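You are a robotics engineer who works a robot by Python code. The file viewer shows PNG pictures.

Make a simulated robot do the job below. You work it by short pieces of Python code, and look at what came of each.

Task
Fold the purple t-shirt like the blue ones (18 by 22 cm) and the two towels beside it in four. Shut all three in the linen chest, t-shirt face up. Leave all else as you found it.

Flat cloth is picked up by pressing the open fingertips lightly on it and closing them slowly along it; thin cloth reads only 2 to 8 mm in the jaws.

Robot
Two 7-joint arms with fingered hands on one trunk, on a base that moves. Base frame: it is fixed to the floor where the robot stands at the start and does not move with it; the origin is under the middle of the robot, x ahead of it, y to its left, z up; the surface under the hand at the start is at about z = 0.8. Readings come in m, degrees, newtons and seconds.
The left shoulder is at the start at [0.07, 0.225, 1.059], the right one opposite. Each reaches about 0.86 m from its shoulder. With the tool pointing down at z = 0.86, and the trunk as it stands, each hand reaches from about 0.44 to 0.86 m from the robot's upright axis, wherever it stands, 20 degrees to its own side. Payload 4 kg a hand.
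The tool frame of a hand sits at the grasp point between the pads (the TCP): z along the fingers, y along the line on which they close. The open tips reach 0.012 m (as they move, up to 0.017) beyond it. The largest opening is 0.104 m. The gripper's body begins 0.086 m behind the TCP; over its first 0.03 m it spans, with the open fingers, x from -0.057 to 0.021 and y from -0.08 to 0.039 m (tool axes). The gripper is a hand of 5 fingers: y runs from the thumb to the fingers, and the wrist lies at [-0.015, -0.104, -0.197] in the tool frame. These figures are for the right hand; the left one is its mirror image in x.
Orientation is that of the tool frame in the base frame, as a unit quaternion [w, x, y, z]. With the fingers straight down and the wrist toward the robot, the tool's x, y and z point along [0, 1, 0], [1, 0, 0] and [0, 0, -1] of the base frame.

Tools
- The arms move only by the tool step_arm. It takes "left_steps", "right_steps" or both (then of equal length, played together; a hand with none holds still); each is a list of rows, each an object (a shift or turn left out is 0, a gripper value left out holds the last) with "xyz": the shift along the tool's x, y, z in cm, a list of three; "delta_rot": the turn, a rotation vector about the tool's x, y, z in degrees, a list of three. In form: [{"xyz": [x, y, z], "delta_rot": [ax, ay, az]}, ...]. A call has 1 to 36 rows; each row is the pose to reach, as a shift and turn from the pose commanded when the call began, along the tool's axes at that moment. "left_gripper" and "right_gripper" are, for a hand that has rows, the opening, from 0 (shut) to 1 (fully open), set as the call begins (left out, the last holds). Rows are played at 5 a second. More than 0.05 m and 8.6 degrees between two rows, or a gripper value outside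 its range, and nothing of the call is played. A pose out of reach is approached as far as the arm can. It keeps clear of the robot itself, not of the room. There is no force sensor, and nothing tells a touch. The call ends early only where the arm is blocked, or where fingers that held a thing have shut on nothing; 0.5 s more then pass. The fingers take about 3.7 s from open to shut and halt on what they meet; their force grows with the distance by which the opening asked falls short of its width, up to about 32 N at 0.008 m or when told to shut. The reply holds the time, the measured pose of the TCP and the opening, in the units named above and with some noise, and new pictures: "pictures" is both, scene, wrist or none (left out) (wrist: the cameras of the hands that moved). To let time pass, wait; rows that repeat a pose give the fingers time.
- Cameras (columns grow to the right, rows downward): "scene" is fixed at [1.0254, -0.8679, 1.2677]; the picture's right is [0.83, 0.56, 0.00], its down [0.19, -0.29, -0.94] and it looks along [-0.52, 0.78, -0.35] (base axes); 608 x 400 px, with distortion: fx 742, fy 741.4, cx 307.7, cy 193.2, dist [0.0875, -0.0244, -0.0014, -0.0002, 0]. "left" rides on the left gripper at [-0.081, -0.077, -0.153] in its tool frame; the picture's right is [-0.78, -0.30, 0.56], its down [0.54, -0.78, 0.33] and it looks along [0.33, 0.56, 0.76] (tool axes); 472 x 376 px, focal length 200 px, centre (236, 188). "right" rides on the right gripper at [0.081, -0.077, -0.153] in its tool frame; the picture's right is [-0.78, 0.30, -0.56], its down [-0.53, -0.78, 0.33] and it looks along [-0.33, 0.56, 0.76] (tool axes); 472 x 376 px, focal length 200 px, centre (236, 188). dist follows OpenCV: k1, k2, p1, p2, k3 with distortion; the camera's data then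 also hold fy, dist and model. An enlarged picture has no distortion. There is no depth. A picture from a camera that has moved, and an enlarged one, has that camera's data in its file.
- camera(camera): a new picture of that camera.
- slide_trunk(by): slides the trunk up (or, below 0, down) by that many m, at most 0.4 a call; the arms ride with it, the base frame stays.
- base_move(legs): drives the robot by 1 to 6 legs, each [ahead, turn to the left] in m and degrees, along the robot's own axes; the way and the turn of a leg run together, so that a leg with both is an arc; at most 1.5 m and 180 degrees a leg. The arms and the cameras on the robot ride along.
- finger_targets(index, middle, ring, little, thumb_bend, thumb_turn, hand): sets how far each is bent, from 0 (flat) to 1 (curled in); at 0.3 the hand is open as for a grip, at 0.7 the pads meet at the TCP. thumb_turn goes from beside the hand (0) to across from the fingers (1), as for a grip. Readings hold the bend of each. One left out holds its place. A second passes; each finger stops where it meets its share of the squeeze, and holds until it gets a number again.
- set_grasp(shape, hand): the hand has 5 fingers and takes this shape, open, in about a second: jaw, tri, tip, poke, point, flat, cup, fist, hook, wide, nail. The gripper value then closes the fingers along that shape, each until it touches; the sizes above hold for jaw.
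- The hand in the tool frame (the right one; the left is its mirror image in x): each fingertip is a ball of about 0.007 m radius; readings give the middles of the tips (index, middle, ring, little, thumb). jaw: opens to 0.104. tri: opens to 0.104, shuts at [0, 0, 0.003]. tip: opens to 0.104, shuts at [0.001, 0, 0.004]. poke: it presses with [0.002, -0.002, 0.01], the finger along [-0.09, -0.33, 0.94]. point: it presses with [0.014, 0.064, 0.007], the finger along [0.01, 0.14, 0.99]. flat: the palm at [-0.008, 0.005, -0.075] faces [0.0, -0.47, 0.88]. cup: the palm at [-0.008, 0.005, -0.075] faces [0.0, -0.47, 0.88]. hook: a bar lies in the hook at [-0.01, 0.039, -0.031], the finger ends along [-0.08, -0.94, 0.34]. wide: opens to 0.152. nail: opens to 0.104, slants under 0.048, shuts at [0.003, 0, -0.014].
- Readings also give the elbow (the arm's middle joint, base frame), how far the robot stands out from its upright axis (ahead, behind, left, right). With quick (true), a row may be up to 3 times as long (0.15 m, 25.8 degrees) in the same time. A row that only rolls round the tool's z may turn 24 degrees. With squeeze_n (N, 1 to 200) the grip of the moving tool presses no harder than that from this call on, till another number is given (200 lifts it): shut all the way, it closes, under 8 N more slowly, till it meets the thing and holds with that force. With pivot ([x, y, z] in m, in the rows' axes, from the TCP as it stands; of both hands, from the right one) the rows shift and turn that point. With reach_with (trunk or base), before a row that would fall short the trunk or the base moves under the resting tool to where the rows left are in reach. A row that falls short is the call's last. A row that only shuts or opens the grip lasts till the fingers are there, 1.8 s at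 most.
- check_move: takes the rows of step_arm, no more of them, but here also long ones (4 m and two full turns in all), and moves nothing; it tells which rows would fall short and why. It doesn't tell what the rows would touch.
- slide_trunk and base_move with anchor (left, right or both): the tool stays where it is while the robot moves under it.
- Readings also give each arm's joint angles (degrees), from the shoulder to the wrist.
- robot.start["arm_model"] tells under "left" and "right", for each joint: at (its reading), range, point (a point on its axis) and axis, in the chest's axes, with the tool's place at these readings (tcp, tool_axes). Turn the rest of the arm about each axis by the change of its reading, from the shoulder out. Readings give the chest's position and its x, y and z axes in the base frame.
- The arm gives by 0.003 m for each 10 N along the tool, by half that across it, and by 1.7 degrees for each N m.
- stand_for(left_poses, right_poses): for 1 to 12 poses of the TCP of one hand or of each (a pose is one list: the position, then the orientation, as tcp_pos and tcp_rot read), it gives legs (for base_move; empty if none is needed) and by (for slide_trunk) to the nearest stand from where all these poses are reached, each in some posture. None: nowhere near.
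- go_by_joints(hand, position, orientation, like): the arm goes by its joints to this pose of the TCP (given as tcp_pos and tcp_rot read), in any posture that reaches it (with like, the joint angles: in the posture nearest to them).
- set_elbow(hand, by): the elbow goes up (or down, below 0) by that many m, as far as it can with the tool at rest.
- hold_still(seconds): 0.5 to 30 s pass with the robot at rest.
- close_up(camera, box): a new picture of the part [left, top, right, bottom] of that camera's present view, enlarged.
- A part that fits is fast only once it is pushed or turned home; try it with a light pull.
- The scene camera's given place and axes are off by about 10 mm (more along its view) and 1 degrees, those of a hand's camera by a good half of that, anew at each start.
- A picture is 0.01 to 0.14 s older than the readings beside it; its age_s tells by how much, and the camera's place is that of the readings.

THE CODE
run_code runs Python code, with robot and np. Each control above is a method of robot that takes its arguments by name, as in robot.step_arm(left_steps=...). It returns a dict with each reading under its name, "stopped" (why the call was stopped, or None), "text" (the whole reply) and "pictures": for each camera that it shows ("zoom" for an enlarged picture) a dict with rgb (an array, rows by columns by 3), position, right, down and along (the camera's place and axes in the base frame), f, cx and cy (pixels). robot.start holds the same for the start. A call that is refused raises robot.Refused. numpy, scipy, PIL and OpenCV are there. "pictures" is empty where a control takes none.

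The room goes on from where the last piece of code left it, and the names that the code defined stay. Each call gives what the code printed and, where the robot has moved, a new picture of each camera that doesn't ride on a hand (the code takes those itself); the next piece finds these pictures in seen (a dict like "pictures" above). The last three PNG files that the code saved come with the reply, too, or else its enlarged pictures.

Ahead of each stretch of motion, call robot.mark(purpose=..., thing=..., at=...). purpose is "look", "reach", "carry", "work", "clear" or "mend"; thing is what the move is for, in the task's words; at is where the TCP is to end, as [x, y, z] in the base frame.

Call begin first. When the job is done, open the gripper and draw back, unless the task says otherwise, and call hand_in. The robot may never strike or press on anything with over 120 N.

Request:
begin()

```text
The code runs in /workdir/runs/start0.
clock: 0.0
left_tcp_pos: [0.5197, 0.1428, 0.986]
left_tcp_rot: [0.0, 0.707, 0.707, 0.0]
left_grip_width: 0.1037
left_shape: jaw
left_bend: [0.3, 0.3, 0.3, 0.3, 0.3, 0.97]
left_fingertips: [[-0.0063, 0.057, 0.0037], [0.0107, 0.059, 0.004], [0.0283, 0.0596, 0.0001], [0.0431, 0.0574, -0.0186], [-0.0005, -0.059, 0.0026]]
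left_joint angles: [89.2, 41.8, -65.2, 116.1, 64.3, -99.6, 66.0]
left_elbow: [0.328, 0.431, 1.064]
right_tcp_pos: [0.4703, -0.2828, 0.9557]
right_tcp_rot: [0.0, 0.707, 0.707, 0.0]
right_grip_width: 0.1037
right_shape: jaw
right_bend: [0.3, 0.3, 0.3, 0.3, 0.3, 0.97]
right_fingertips: [[0.0063, 0.0585, 0.0035], [-0.0108, 0.0589, 0.0035], [-0.0276, 0.0585, -0.0001], [-0.0427, 0.0564, -0.0188], [0.0002, -0.0587, 0.002]]
right_joint angles: [55.0, 60.3, -27.3, 127.7, -116.6, 101.8, -133.4]
right_elbow: [0.221, -0.507, 0.975]
trunk travel left (down, up): [-0.554, 0.386]
robot x, y, heading: [0.0039, 0.005, -0.1]
stands out: [0.6, 0.27, 0.5, 0.59]
chest position: [0.0002, -0.0001, 1.0592]
chest axes: [[1.0, 0.0, -0.0002], [0.0, 1.0, 0.0], [0.0002, 0.0, 1.0]]
at 0 s; pictures: scene
```

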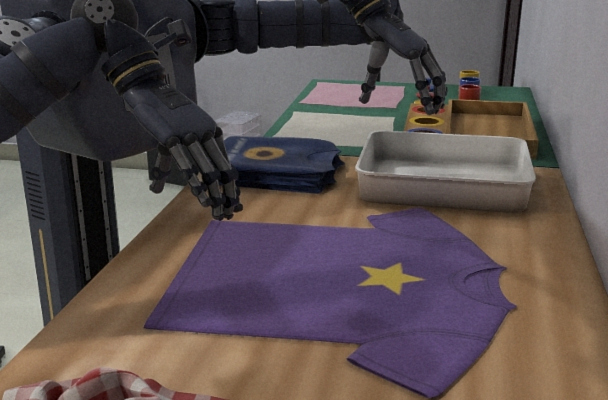

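```python
import numpy as np, cv2
from PIL import Image
print({k:(v if k not in('pictures',) else list(v.keys())) for k,v in robot.start.items()})
def save(p,name,scale=2):
    im=Image.fromarray(p['rgb'])
    if scale!=1: im=im.resize((int(im.width*scale),int(im.height*scale)),Image.LANCZOS)
    im.save(name)
P={}
for c in ['scene','left','right']:
    r=robot.camera(camera=c)
    p=r['pictures'][c]; P[c]=p
    print(c,{k:v for k,v in p.items() if k!='rgb'})
    save(p,c+'.png')
```

```text
{'stopped': None, 'text': 'clock: 0.0\nleft_tcp_pos: [0.5197, 0.1428, 0.986]\nleft_tcp_rot: [0.0, 0.707, 0.707, 0.0]\nleft_grip_width: 0.1037\nleft_shape: jaw\nleft_bend: [0.3, 0.3, 0.3, 0.3, 0.3, 0.97]\nleft_fingertips: [[-0.0063, 0.057, 0.0037], [0.0107, 0.059, 0.004], [0.0283, 0.0596, 0.0001], [0.0431, 0.0574, -0.0186], [-0.0005, -0.059, 0.0026]]\nleft_joint angles: [89.2, 41.8, -65.2, 116.1, 64.3, -99.6, 66.0]\nleft_elbow: [0.328, 0.431, 1.064]\nright_tcp_pos: [0.4703, -0.2828, 0.9557]\nright_tcp_rot: [0.0, 0.707, 0.707, 0.0]\nright_grip_width: 0.1037\nright_shape: jaw\nright_bend: [0.3, 0.3, 0.3, 0.3, 0.3, 0.97]\nright_fingertips: [[0.0063, 0.0585, 0.0035], [-0.0108, 0.0589, 0.0035], [-0.0276, 0.0585, -0.0001], [-0.0427, 0.0564, -0.0188], [0.0002, -0.0587, 0.002]]\nright_joint angles: [55.0, 60.3, -27.3, 127.7, -116.6, 101.8, -133.4]\nright_elbow: [0.221, -0.507, 0.975]\ntrunk travel left (down, up): [-0.554, 0.386]\nrobot x, y, heading: [0.0039, 0.005, -0.1]\nstands out: [0.6, 0.27, 0.5, 0.59]\nchest position: [0.0002, -0.0001, 1.0592]\nchest axes: [[1.0, 0.0, -0.0002], [0.0, 1.0, 0.0], [0.0002, 0.0, 1.0]]', 'clock': 0.0, 'left_tcp_pos': [0.5197, 0.1428, 0.986], 'left_tcp_rot': [0.0, 0.707, 0.707, 0.0], 'left_grip_width': 0.1037, 'left_shape': 'jaw', 'left_bend': [0.3, 0.3, 0.3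, 0.3, 0.3, 0.97], 'left_fingertips': [[-0.0063, 0.057, 0.0037], [0.0107, 0.059, 0.004], [0.0283, 0.0596, 0.0001], [0.0431, 0.0574, -0.0186], [-0.0005, -0.059, 0.0026]], 'left_joint angles': [89.2, 41.8, -65.2, 116.1, 64.3, -99.6, 66.0], 'left_elbow': [0.328, 0.431, 1.064], 'right_tcp_pos': [0.4703, -0.2828, 0.9557], 'right_tcp_rot': [0.0, 0.707, 0.707, 0.0], 'right_grip_width': 0.1037, 'right_shape': 'jaw', 'right_bend': [0.3, 0.3, 0.3, 0.3, 0.3, 0.97], 'right_fingertips': [[0.0063, 0.0585, 0.0035], [-0.0108, 0.0589, 0.0035], [-0.0276, 0.0585, -0.0001], [-0.0427, 0.0564, -0.0188], [0.0002, -0.0587, 0.002]], 'right_joint angles': [55.0, 60.3, -27.3, 127.7, -116.6, 101.8, -133.4], 'right_elbow': [0.221, -0.507, 0.975], 'trunk travel left (down, up)': [-0.554, 0.386], 'robot x, y, heading': [0.0039, 0.005, -0.1], 'stands out': [0.6, 0.27, 0.5, 0.59], 'chest position': [0.0002, -0.0001, 1.0592], 'chest axes': [[1.0, 0.0, -0.0002], [0.0, 1.0, 0.0], [0.0002, 0.0, 1.0]], 'pictures': ['scene', 'right', 'left'], 'arm_model': {'left': {'at': [89.2, 41.76, -65.18, 116.15, 64.3, -99.58, 66.03], 'range': [[-66.0, 170.0], [-23.0, 147.0], [-147.0, 147.0], [2.0, 144.0], [-164.0, 164.0], [-115.0, 115.0], [-172.0, 172.0]], 'point': [[0.0698, 0.1551, 0.0001], [0.0698, 0.2251, 0.0001], [0.1437, 0.291, -0.001], [0.3282, 0.4313, 0.0049], [0.3687, 0.3479, 0.0454], [0.4149, 0.1579, 0.1242], [0.448, 0.1579, 0.0803]], 'axis': [[0.0, -1.0, 0.0], [0.0138, 0.0, 0.9999], [-0.7459, -0.666, 0.0103], [0.2671, -0.3132, -0.9114], [-0.2191, 0.9012, -0.3739], [-0.7298, -0.4057, -0.5503], [-0.6022, 0.0002, 0.7984]], 'slides': [False, False, False, False, False, False, False], 'tcp': [0.5194, 0.1429, -0.073], 'tool_axes': [[0.0005, 1.0, 0.0002], [1.0, -0.0005, 0.0004], [0.0004, 0.0002, -1.0]]}, 'right': {'at':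 [54.97, 60.29, -27.34, 127.69, -116.59, 101.83, -133.39], 'range': [[-66.0, 170.0], [-23.0, 147.0], [-147.0, 147.0], [2.0, 144.0], [-164.0, 164.0], [-115.0, 115.0], [-172.0, 172.0]], 'point': [[0.0698, -0.1549, 0.0001], [0.0698, -0.2249, 0.0001], [0.11, -0.3109, -0.0281], [0.2205, -0.507, -0.0838], [0.2782, -0.4474, -0.0258], [0.3654, -0.2975, 0.094], [0.3985, -0.2976, 0.0501]], 'axis': [[0.0, -1.0, 0.0], [-0.5738, 0.0, -0.819], [0.4058, -0.8686, -0.2843], [-0.3683, -0.4402, 0.8189], [0.4138, 0.7112, 0.5683], [-0.5797, 0.6871, -0.4379], [0.6022, -0.0007, -0.7984]], 'slides': [False, False, False, False, False, False, False], 'tcp': [0.4699, -0.2826, -0.1032], 'tool_axes': [[0.0006, 1.0, -0.0004], [1.0, -0.0006, 0.0005], [0.0005, -0.0004, -1.0]]}}}
scene {'position': array([ 1.0254, -0.8679,  1.2677]), 'right': array([0.8317, 0.5552, 0.    ]), 'down': array([ 0.1938, -0.2904, -0.9371]), 'along': array([-0.5202,  0.7794, -0.3491]), 'f': 742.0, 'cx': 307.7, 'cy': 193.2, 'fy': 741.4, 'dist': array([ 0.0875, -0.0244, -0.0014, -0.0002,  0.    ]), 'model': 'radial', 'age_s': 0.033}
left {'position': array([0.4427, 0.0618, 1.1386]), 'right': array([-0.2962, -0.7759, -0.5569]), 'down': array([-0.7762,  0.5353, -0.333 ]), 'along': array([ 0.5565,  0.3337, -0.7609]), 'f': 200.3, 'cx': 236.0, 'cy': 188.0, 'age_s': 0.048}
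right {'position': array([ 0.3943, -0.2004,  1.1085]), 'right': array([ 0.2953, -0.7759,  0.5573]), 'down': array([-0.7769, -0.5345, -0.3326]), 'along': array([ 0.556 , -0.3348, -0.7608]), 'f': 200.3, 'cx': 236.0, 'cy': 188.0, 'age_s': 0.037}
at 0 s; pictures: scene.png, left.png, right.png
```

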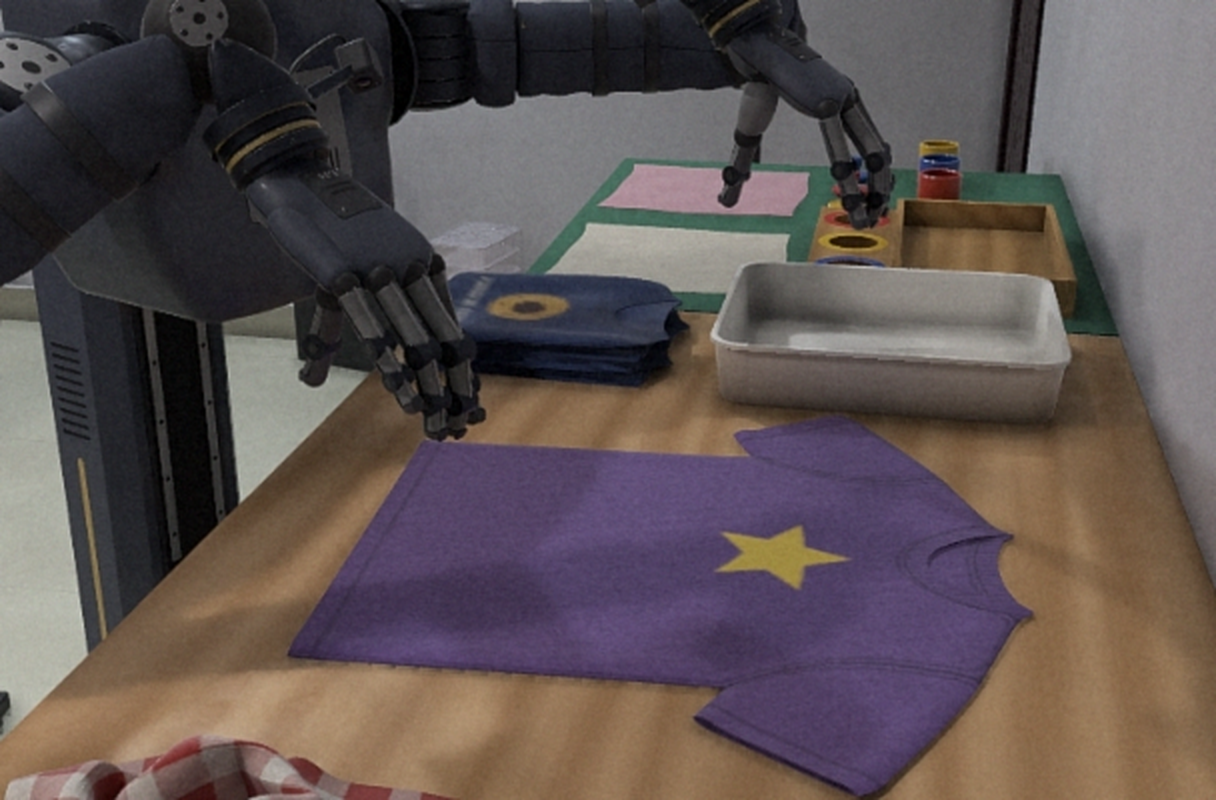

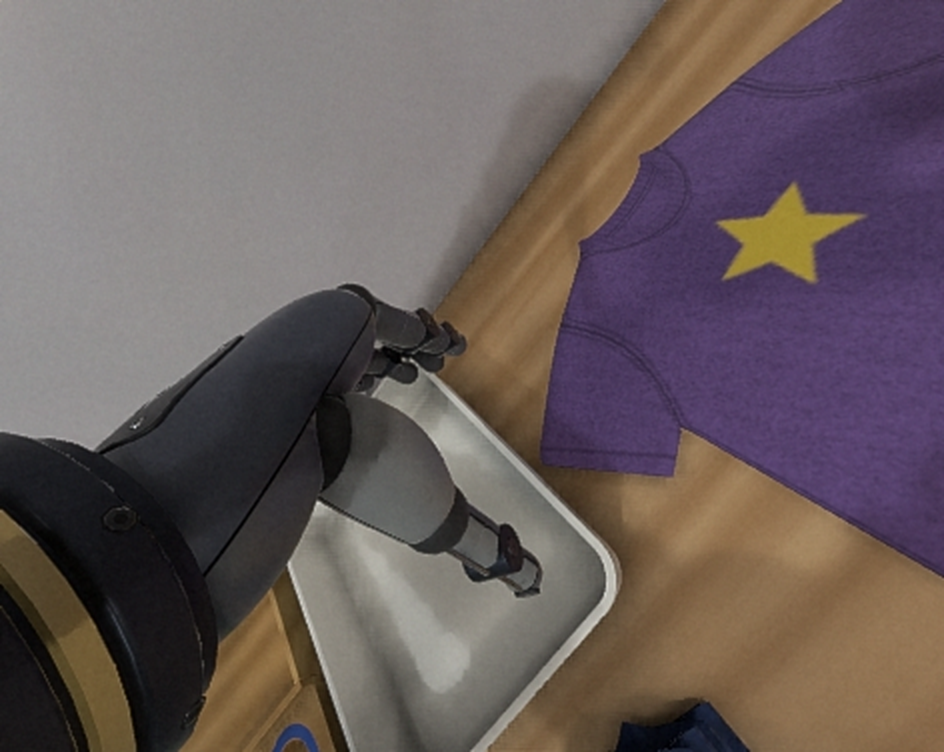

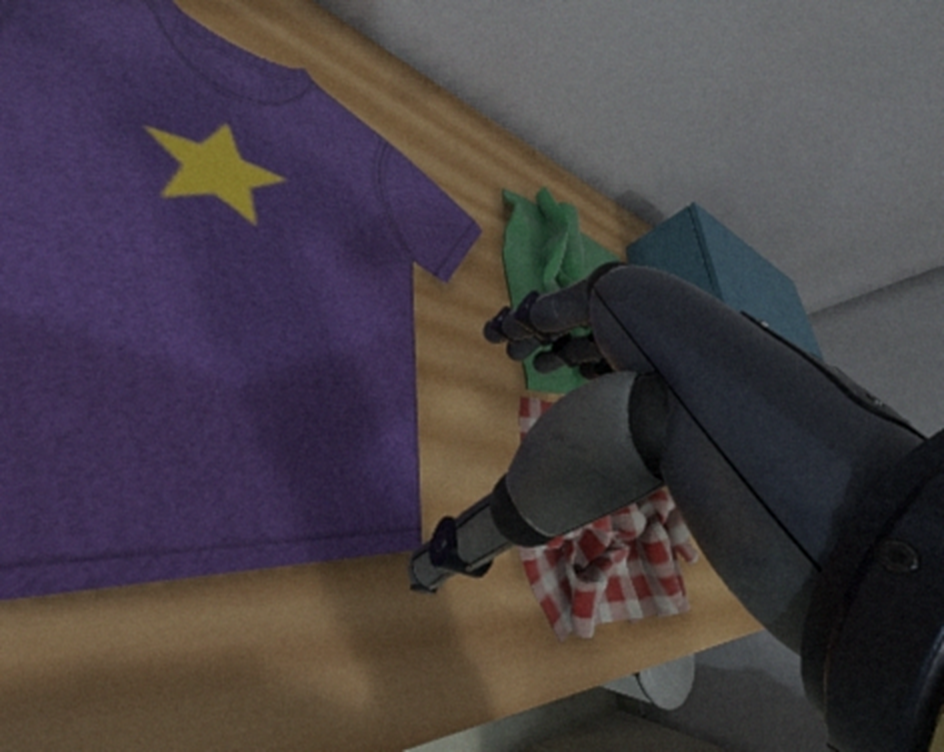

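```python
from scipy.spatial.transform import Rotation as Rot
def cam_R(p): return np.array([p['right'],p['down'],p['along']])
def proj(p,X):
    X=np.asarray(X,float); sh=X.shape[:-1]; X=X.reshape(-1,3)
    c=(X-p['position'])@cam_R(p).T
    z=np.where(c[:,2]>1e-3,c[:,2],np.nan)
    x=c[:,0]/z; y=c[:,1]/z
    d=p.get('dist')
    if d is not None:
        r2=x*x+y*y; k=1+d[0]*r2+d[1]*r2*r2+d[4]*r2**3
        bad=r2>1.0
        x,y=x*k+2*d[2]*x*y+d[3]*(r2+2*x*x), y*k+d[2]*(r2+2*y*y)+2*d[3]*x*y
        x=np.where(bad,np.nan,x)
    return np.stack([p['f']*x+p['cx'],p.get('fy',p['f'])*y+p['cy']],-1).reshape(sh+(2,))
def ray(p,uv):
    uv=np.asarray(uv,float)
    K=np.array([[p['f'],0,p['cx']],[0,p.get('fy',p['f']),p['cy']],[0,0,1]])
    d=p.get('dist'); 
    n=cv2.undistortPoints(uv.reshape(-1,1,2),K,np.array(d) if d is not None else None).reshape(-1,2)
    v=np.c_[n,np.ones(len(n))]@cam_R(p)
    v/=np.linalg.norm(v,axis=1,keepdims=True)
    return v.reshape(uv.shape[:-1]+(3,))
def onz(p,uv,z):
    v=ray(p,uv); t=(z-p['position'][2])/v[...,2]
    return p['position']+v*t[...,None]
def tri(obs):
    A=np.zeros((3,3));b=np.zeros(3)
    for p,uv in obs:
        v=ray(p,uv);M=np.eye(3)-np.outer(v,v);A+=M;b+=M@p['position']
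    X=np.linalg.solve(A,b)
    return X,[float(np.linalg.norm(np.cross(X-p['position'],ray(p,uv)))) for p,uv in obs]
def topmap(p,xr,yr,z,res=0.001,grid=0.05,gain=1.0):
    # image: up = +x, left = +y
    xs=np.arange(xr[1],xr[0],-res); ys=np.arange(yr[1],yr[0],-res)
    X,Y=np.meshgrid(xs,ys,indexing='ij')
    uv=proj(p,np.stack([X,Y,np.full_like(X,z)],-1)); uv=np.nan_to_num(uv,nan=-1e4).astype(np.float32)
    im=cv2.remap(p['rgb'],uv[...,0],uv[...,1],cv2.INTER_CUBIC)
    im=np.clip(im.astype(float)*gain,0,255).astype(np.uint8)
    if grid:
        ov=im.copy()
        for gx in np.arange(np.ceil(xr[0]/grid)*grid,xr[1],grid):
            r=int(round((xr[1]-gx)/res)); cv2.line(ov,(0,r),(im.shape[1],r),(255,255,255),1)
        for gy in np.arange(np.ceil(yr[0]/grid)*grid,yr[1],grid):
            c=int(round((yr[1]-gy)/res)); cv2.line(ov,(c,0),(c,im.shape[0]),(255,255,255),1)
        im=cv2.addWeighted(ov,0.25,im,0.75,0)
        for gx in np.arange(np.ceil(xr[0]/grid)*grid,xr[1],grid):
            r=int(round((xr[1]-gx)/res)); cv2.putText(im,'%.2f'%gx,(2,r-2),0,0.38,(255,255,0),1)
        for gy in np.arange(np.ceil(yr[0]/grid)*grid,yr[1],grid):
            c=int(round((yr[1]-gy)/res)); cv2.putText(im,'%.2f'%gy,(c+2,12),0,0.38,(0,255,255),1)
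    return im
def sv(im,name): Image.fromarray(im).save(name)
for c in P:
    sv(topmap(P[c],(0.1,1.05),(-1.1,0.6),0.8,res=0.00125,grid=0.1,gain=1.3),'top_'+c+'.png')
```

```text
at 0 s; pictures: top_scene.png, top_left.png, top_right.png
```

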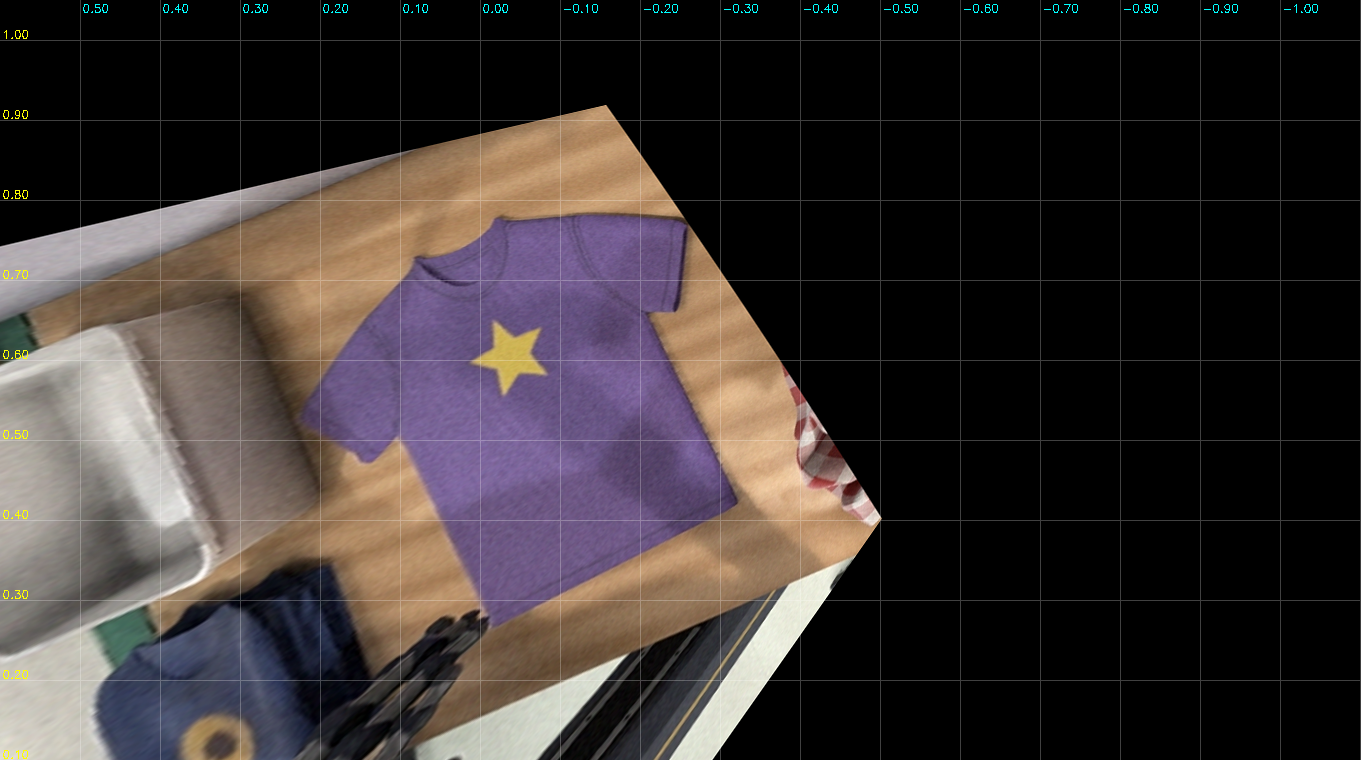

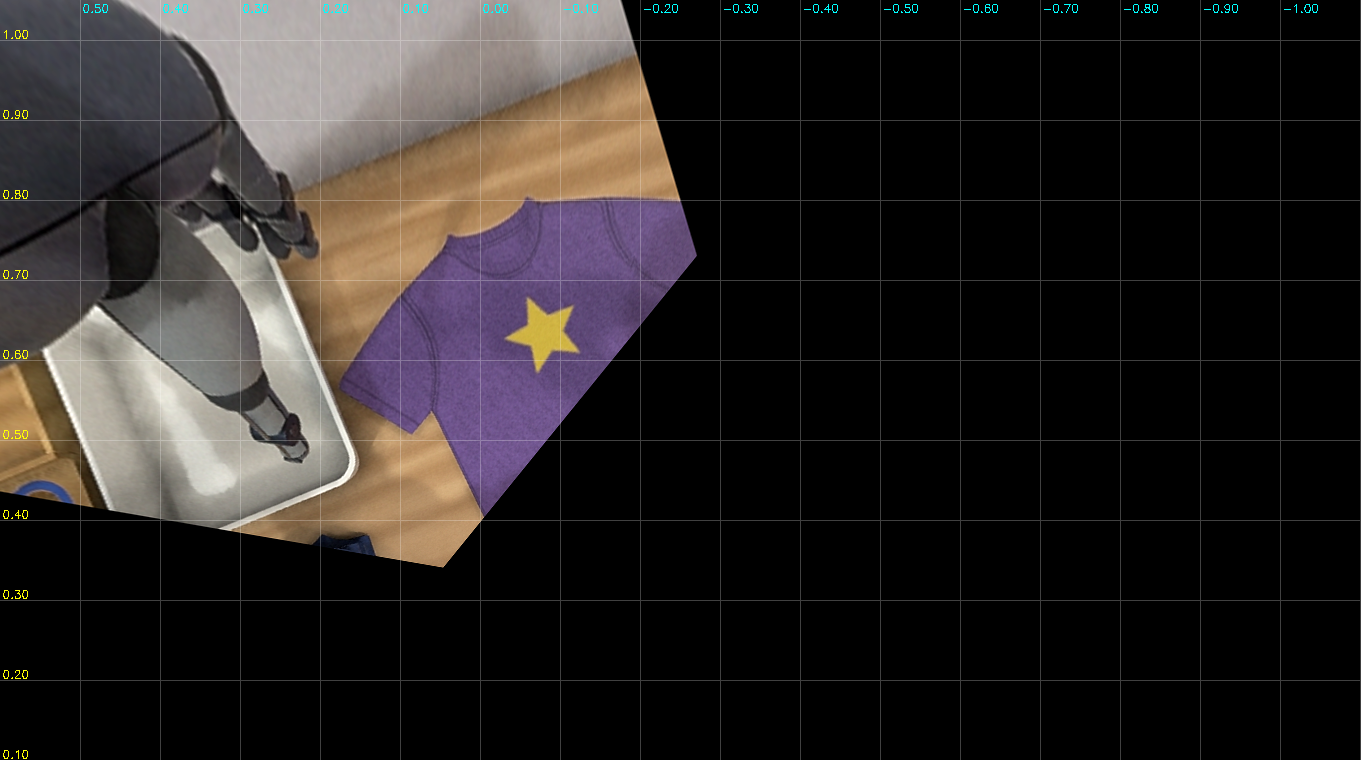

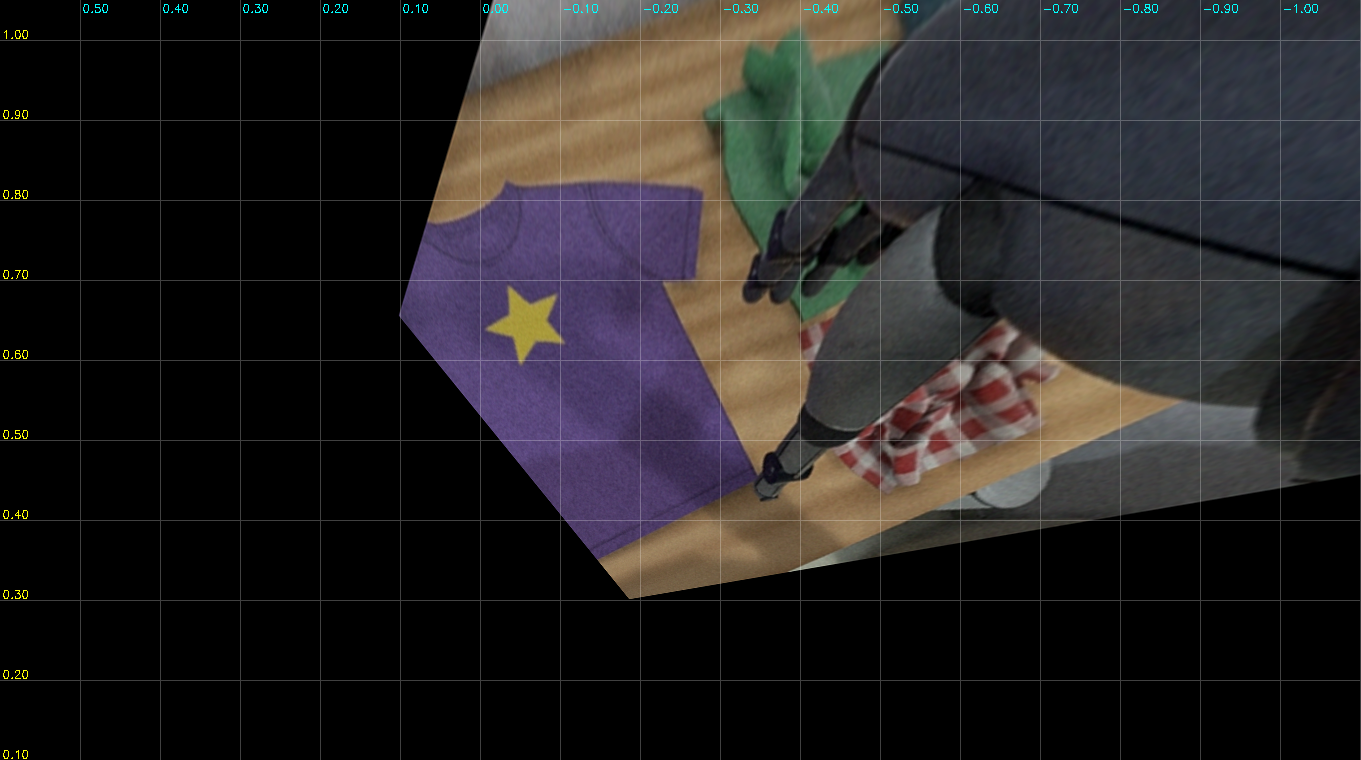

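```python
def zoom(c,box,name=None,gain=1.0):
    r=robot.close_up(camera=c,box=box); p=r['pictures']['zoom']
    if name: sv(np.clip(p['rgb']*gain,0,255).astype(np.uint8),name)
    return p
def star_tips(p,show=False):
    im=p['rgb'].astype(float)
    m=((im[...,0]+im[...,1])/2-im[...,2]>45)&(im[...,1]>0.75*im[...,0])
    n,l,st,ce=cv2.connectedComponentsWithStats(m.astype(np.uint8))
    return n,l,st,ce
zs=zoom('scene',[340,245,440,311]); zl=zoom('left',[350,80,440,152]); zr=zoom('right',[65,52,155,124])
obs=[]
for z in (zs,zl,zr):
    n,l,st,ce=star_tips(z); k=1+np.argmax(st[1:,4]); print(z['rgb'].shape,st[k],ce[k]); obs.append((z,ce[k]))
print(tri(obs)); print(tri(obs[1:])); print(tri(obs[:2])); print(tri([obs[0],obs[2]]))
a=zoom('scene',[200,110,360,215],'z1.png',1.5)
b=zoom('right',[230,60,430,220],'z2.png',1.8)
c_=zoom('right',[230,200,430,360],'z3.png',1.8)
```

```text
(397, 608, 3) [  123   111   380   182 29020] [295.80358374 196.25592695]
(376, 472, 3) [   50    64   371   252 39300] [216.97852417 199.57170483]
(376, 472, 3) [   54    59   343   246 33691] [222.07280876 172.50696032]
(array([ 0.6225361 , -0.07112605,  0.82032633]), [0.002400810577546174, 0.0034750762357751023, 0.004518499742996444])
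(array([ 0.61792089, -0.07060307,  0.82774811]), [0.0025477465720860253, 0.002547746572085893])
(array([ 0.62201842, -0.07290049,  0.81789535]), [0.0015544745570322512, 0.0015544745570321044])
(array([ 0.62441063, -0.06967813,  0.81991611]), [0.0030471143316402305, 0.0030471143316402])
at 0 s; pictures: z1.png, z2.png, z3.png
```

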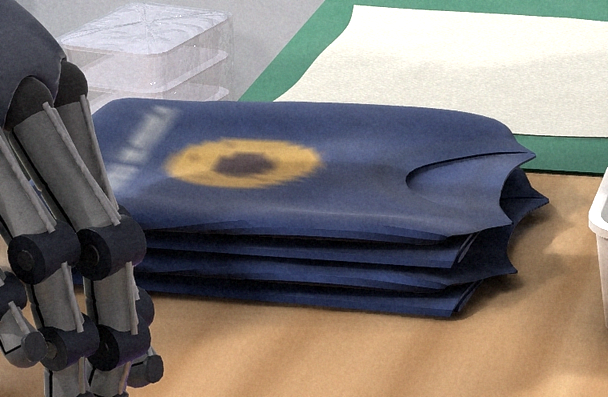

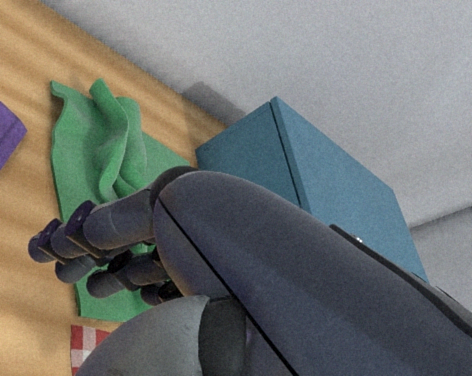

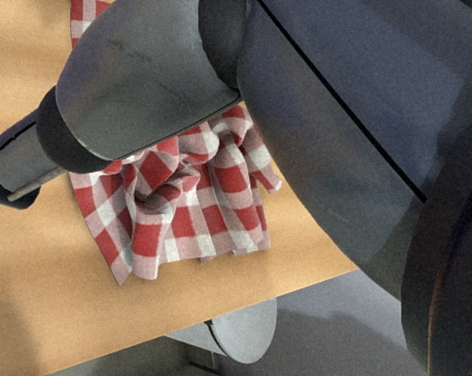

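```python
import time
def mosaic(c,n=3,region=None):
    """undistorted hi-res picture from close-ups; returns camera dict"""
    base=robot.camera(camera=c)['pictures'][c]
    H,W=base['rgb'].shape[:2]
    x0,y0,x1,y1=region if region else (0,0,W,H)
    tw,th=W/n,H/n
    nx=int(np.ceil((x1-x0)/tw-1e-6)); ny=int(np.ceil((y1-y0)/th-1e-6))
    out=dict(base); out.pop('dist',None); out.pop('fy',None); out['f']=base['f']*n; out['cx']=(base['cx']+0.5-x0)*n-0.5; out['cy']=(base['cy']+0.5-y0)*n-0.5
    OW,OH=int((x1-x0)*n),int((y1-y0)*n)
    U,V=np.meshgrid(np.arange(OW),np.arange(OH))
    D=np.stack([(U-out['cx'])/out['f'],(V-out['cy'])/out['f'],np.ones_like(U,float)],-1)@cam_R(out)+out['position']
    acc=np.zeros((OH,OW,3),np.float32); w=np.zeros((OH,OW),np.float32)
    for i in range(nx):
        for j in range(ny):
            l=min(x0+i*tw,W-tw); t=min(y0+j*th,H-th)
            z=zoom(c,[int(l),int(t),int(min(W,np.ceil(l+tw)+1)),int(min(H,np.ceil(t+th)+1))])
            z=dict(z); z['position']=out['position']
            uv=np.nan_to_num(proj(z,D),nan=-1e4).astype(np.float32)
            h_,w_=z['rgb'].shape[:2]
            m=((uv[...,0]>-1.5)&(uv[...,0]<w_+0.5)&(uv[...,1]>-1.5)&(uv[...,1]<h_+0.5)).astype(np.float32)
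            im=cv2.remap(z['rgb'],uv[...,0],uv[...,1],cv2.INTER_LINEAR,borderMode=cv2.BORDER_REPLICATE)
            acc+=im*m[...,None]; w+=m
    out['rgb']=(acc/np.maximum(w,1)[...,None]).astype(np.uint8)
    return out
print({k:v for k,v in zr.items() if k!='rgb'})
t=time.time()
M0={c:mosaic(c,3 if c!='scene' else 2) for c in ['scene','left','right']}
print(time.time()-t)
for c in M0: sv(np.clip(M0[c]['rgb']*1.3,0,255).astype(np.uint8),'m_'+c+'.png')
```

```text
{'position': array([ 0.3943, -0.2004,  1.1085]), 'right': array([ 0.2953, -0.7759,  0.5573]), 'down': array([-0.7769, -0.5345, -0.3326]), 'along': array([ 0.556 , -0.3348, -0.7608]), 'f': 1046.0, 'cx': 894.0, 'cy': 710.2, 'age_s': 0.037}
10.916200876235962
at 0 s; pictures: m_scene.png, m_left.png, m_right.png
```

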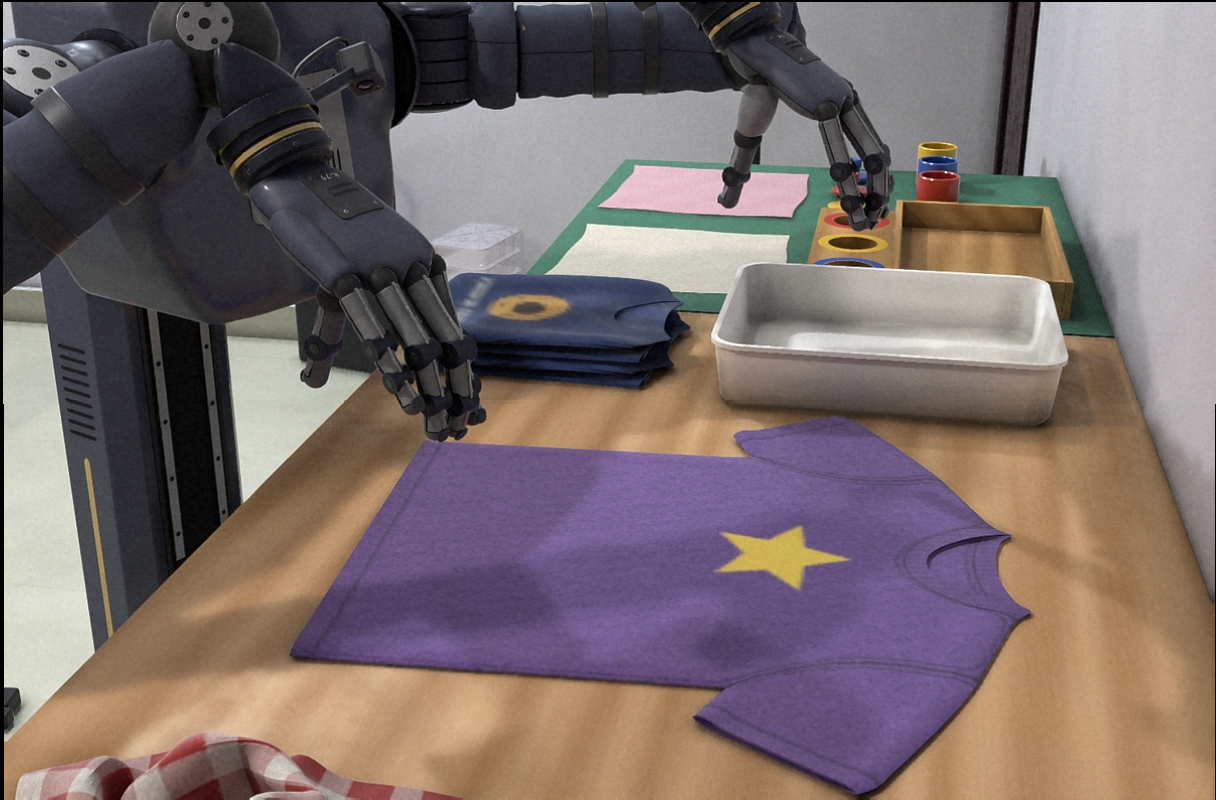

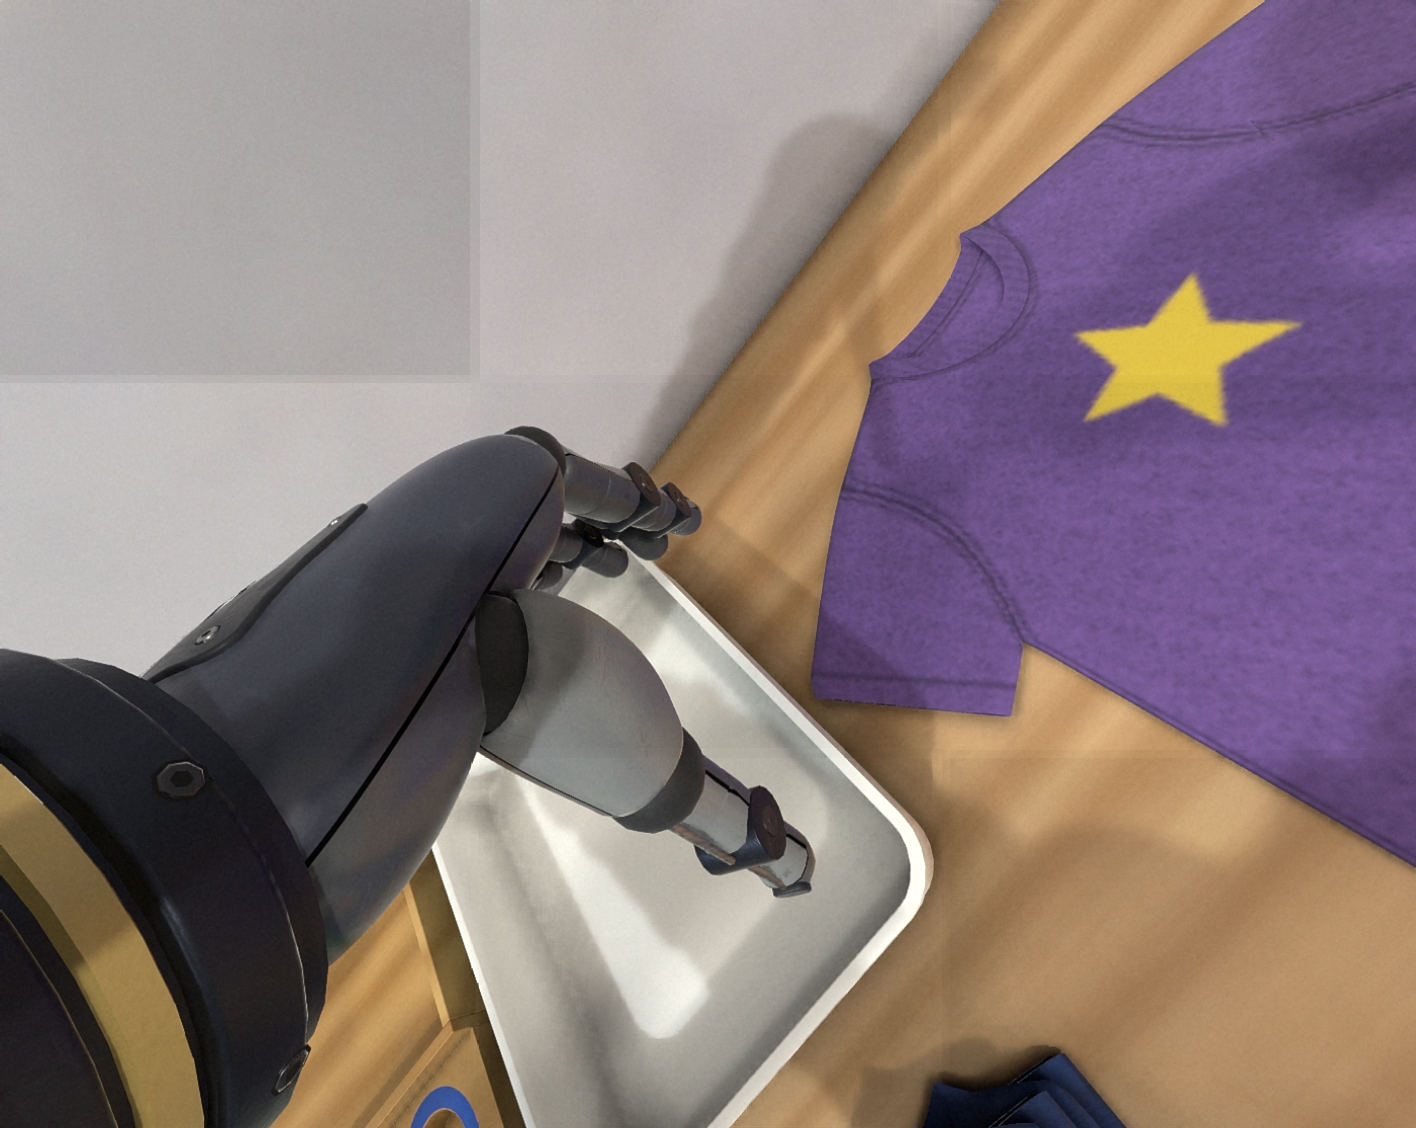

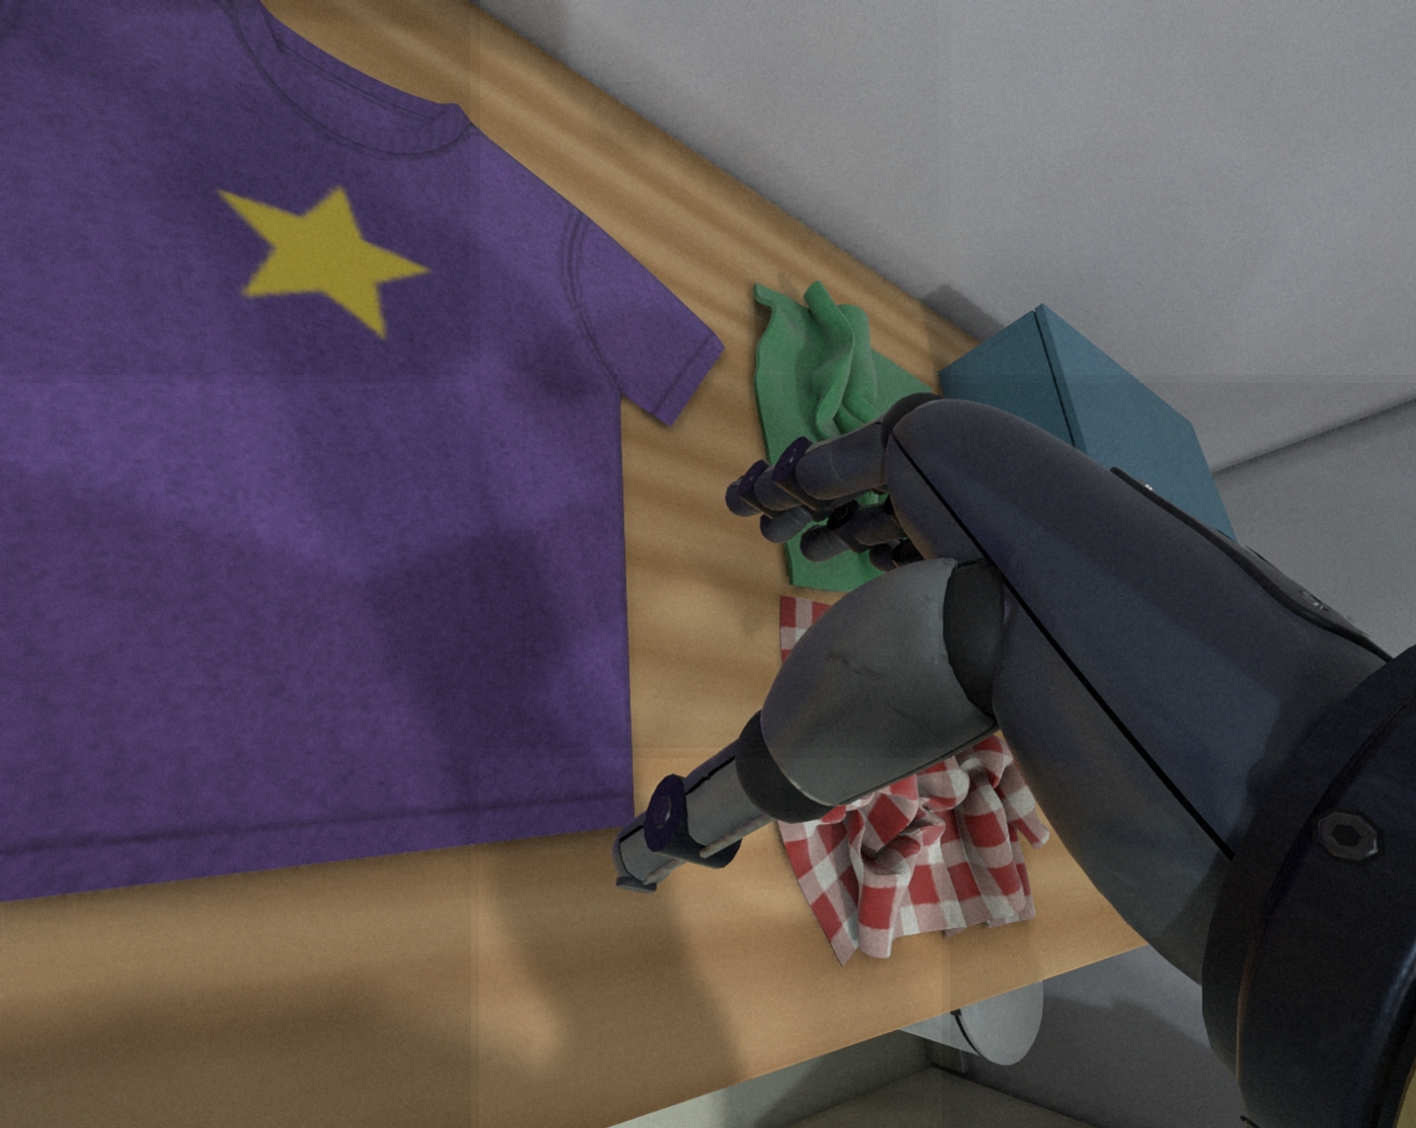

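```python
from scipy.optimize import least_squares
def q2R(q): return Rot.from_quat([q[1],q[2],q[3],q[0]]).as_matrix()
def R2q(R):
    q=Rot.from_matrix(R).as_quat(); return [q[3],q[0],q[1],q[2]]
feat={
's_top':{'scene':(850,559),'left':(1074,335),'right':(342,186)},
's_ra':{'scene':(800,589),'left':(1193,273),'right':(430,269)},
's_rl':{'scene':(715,571),'left':(1301,324),'right':(384,339)},
's_ll':{'scene':(720,532),'left':(1226,426),'right':(243,296)},
's_la':{'scene':(802,526),'left':(1085,421),'right':(217,190)},
'colL':{'scene':(1011,537),'left':(871,364)},
'colR':{'scene':(1031,615),'left':(961,235),'right':(455,104)},
'slLt':{'scene':(848,417),'left':(813,697)},
'slLb':{'scene':(735,434),'left':(1010,716)},
'pitL':{'scene':(752,457),'left':(1024,641)},
'slRt':{'scene':(868,794),'right':(724,349)},
'slRb':{'scene':(694,717),'right':(670,426)},
'pitR':{'scene':(722,688),'right':(621,397)},
'hemR':{'scene':(290,655),'right':(634,822)},
'hemL':{'scene':(427,440)}}
S0=robot.start
def tipsW(r,h):
    return np.array(r[h+'_fingertips'])@q2R(r[h+'_tcp_rot']).T+np.array(r[h+'_tcp_pos'])
for c in M0:
    im=np.clip(M0[c]['rgb']*1.8,0,255).astype(np.uint8).copy()
    for h in ['left','right']:
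        T=tipsW(S0,h)
        for t_ in T:
            uv=proj(M0[c],t_)
            if np.all(np.isfinite(uv)) and abs(uv).max()<3000:
                rad=M0[c]['f']*0.007/np.dot(t_-M0[c]['position'],M0[c]['along'])
                cv2.circle(im,tuple(int(round(a)) for a in uv),int(rad),(0,255,0),1); print(c,h,uv.round(1))
    if c=='scene': im=cv2.resize(im[150:470,270:930],None,fx=2,fy=2)
    else: im=cv2.resize(im[400:950,550:950],None,fx=2,fy=2)
    sv(im,'t_'+c+'.png')
```

```text
scene left [861.2 239. ]
scene left [873.1 235. ]
scene left [883.8 225.4]
scene left [890.6 197.4]
scene left [730.6 215.4]
scene right [464.4 436.4]
scene right [445.2 446.4]
scene right [424.3 450.1]
scene right [401.  425.9]
scene right [304.8 395.8]
left left [679.8 532.1]
left left [644.4 553.5]
left left [603.3 573.7]
left left [539.7 583.5]
left left [781.3 878.3]
right left [-1263.9 -1421.6]
right left [-1466.4 -1608.2]
right left [-1819.5 -1960. ]
right right [741.  532.6]
right right [775.8 557. ]
right right [814.4 578.4]
right right [878.9 588.7]
right right [641.6 883. ]
at 0 s; pictures: t_scene.png, t_left.png, t_right.png
```

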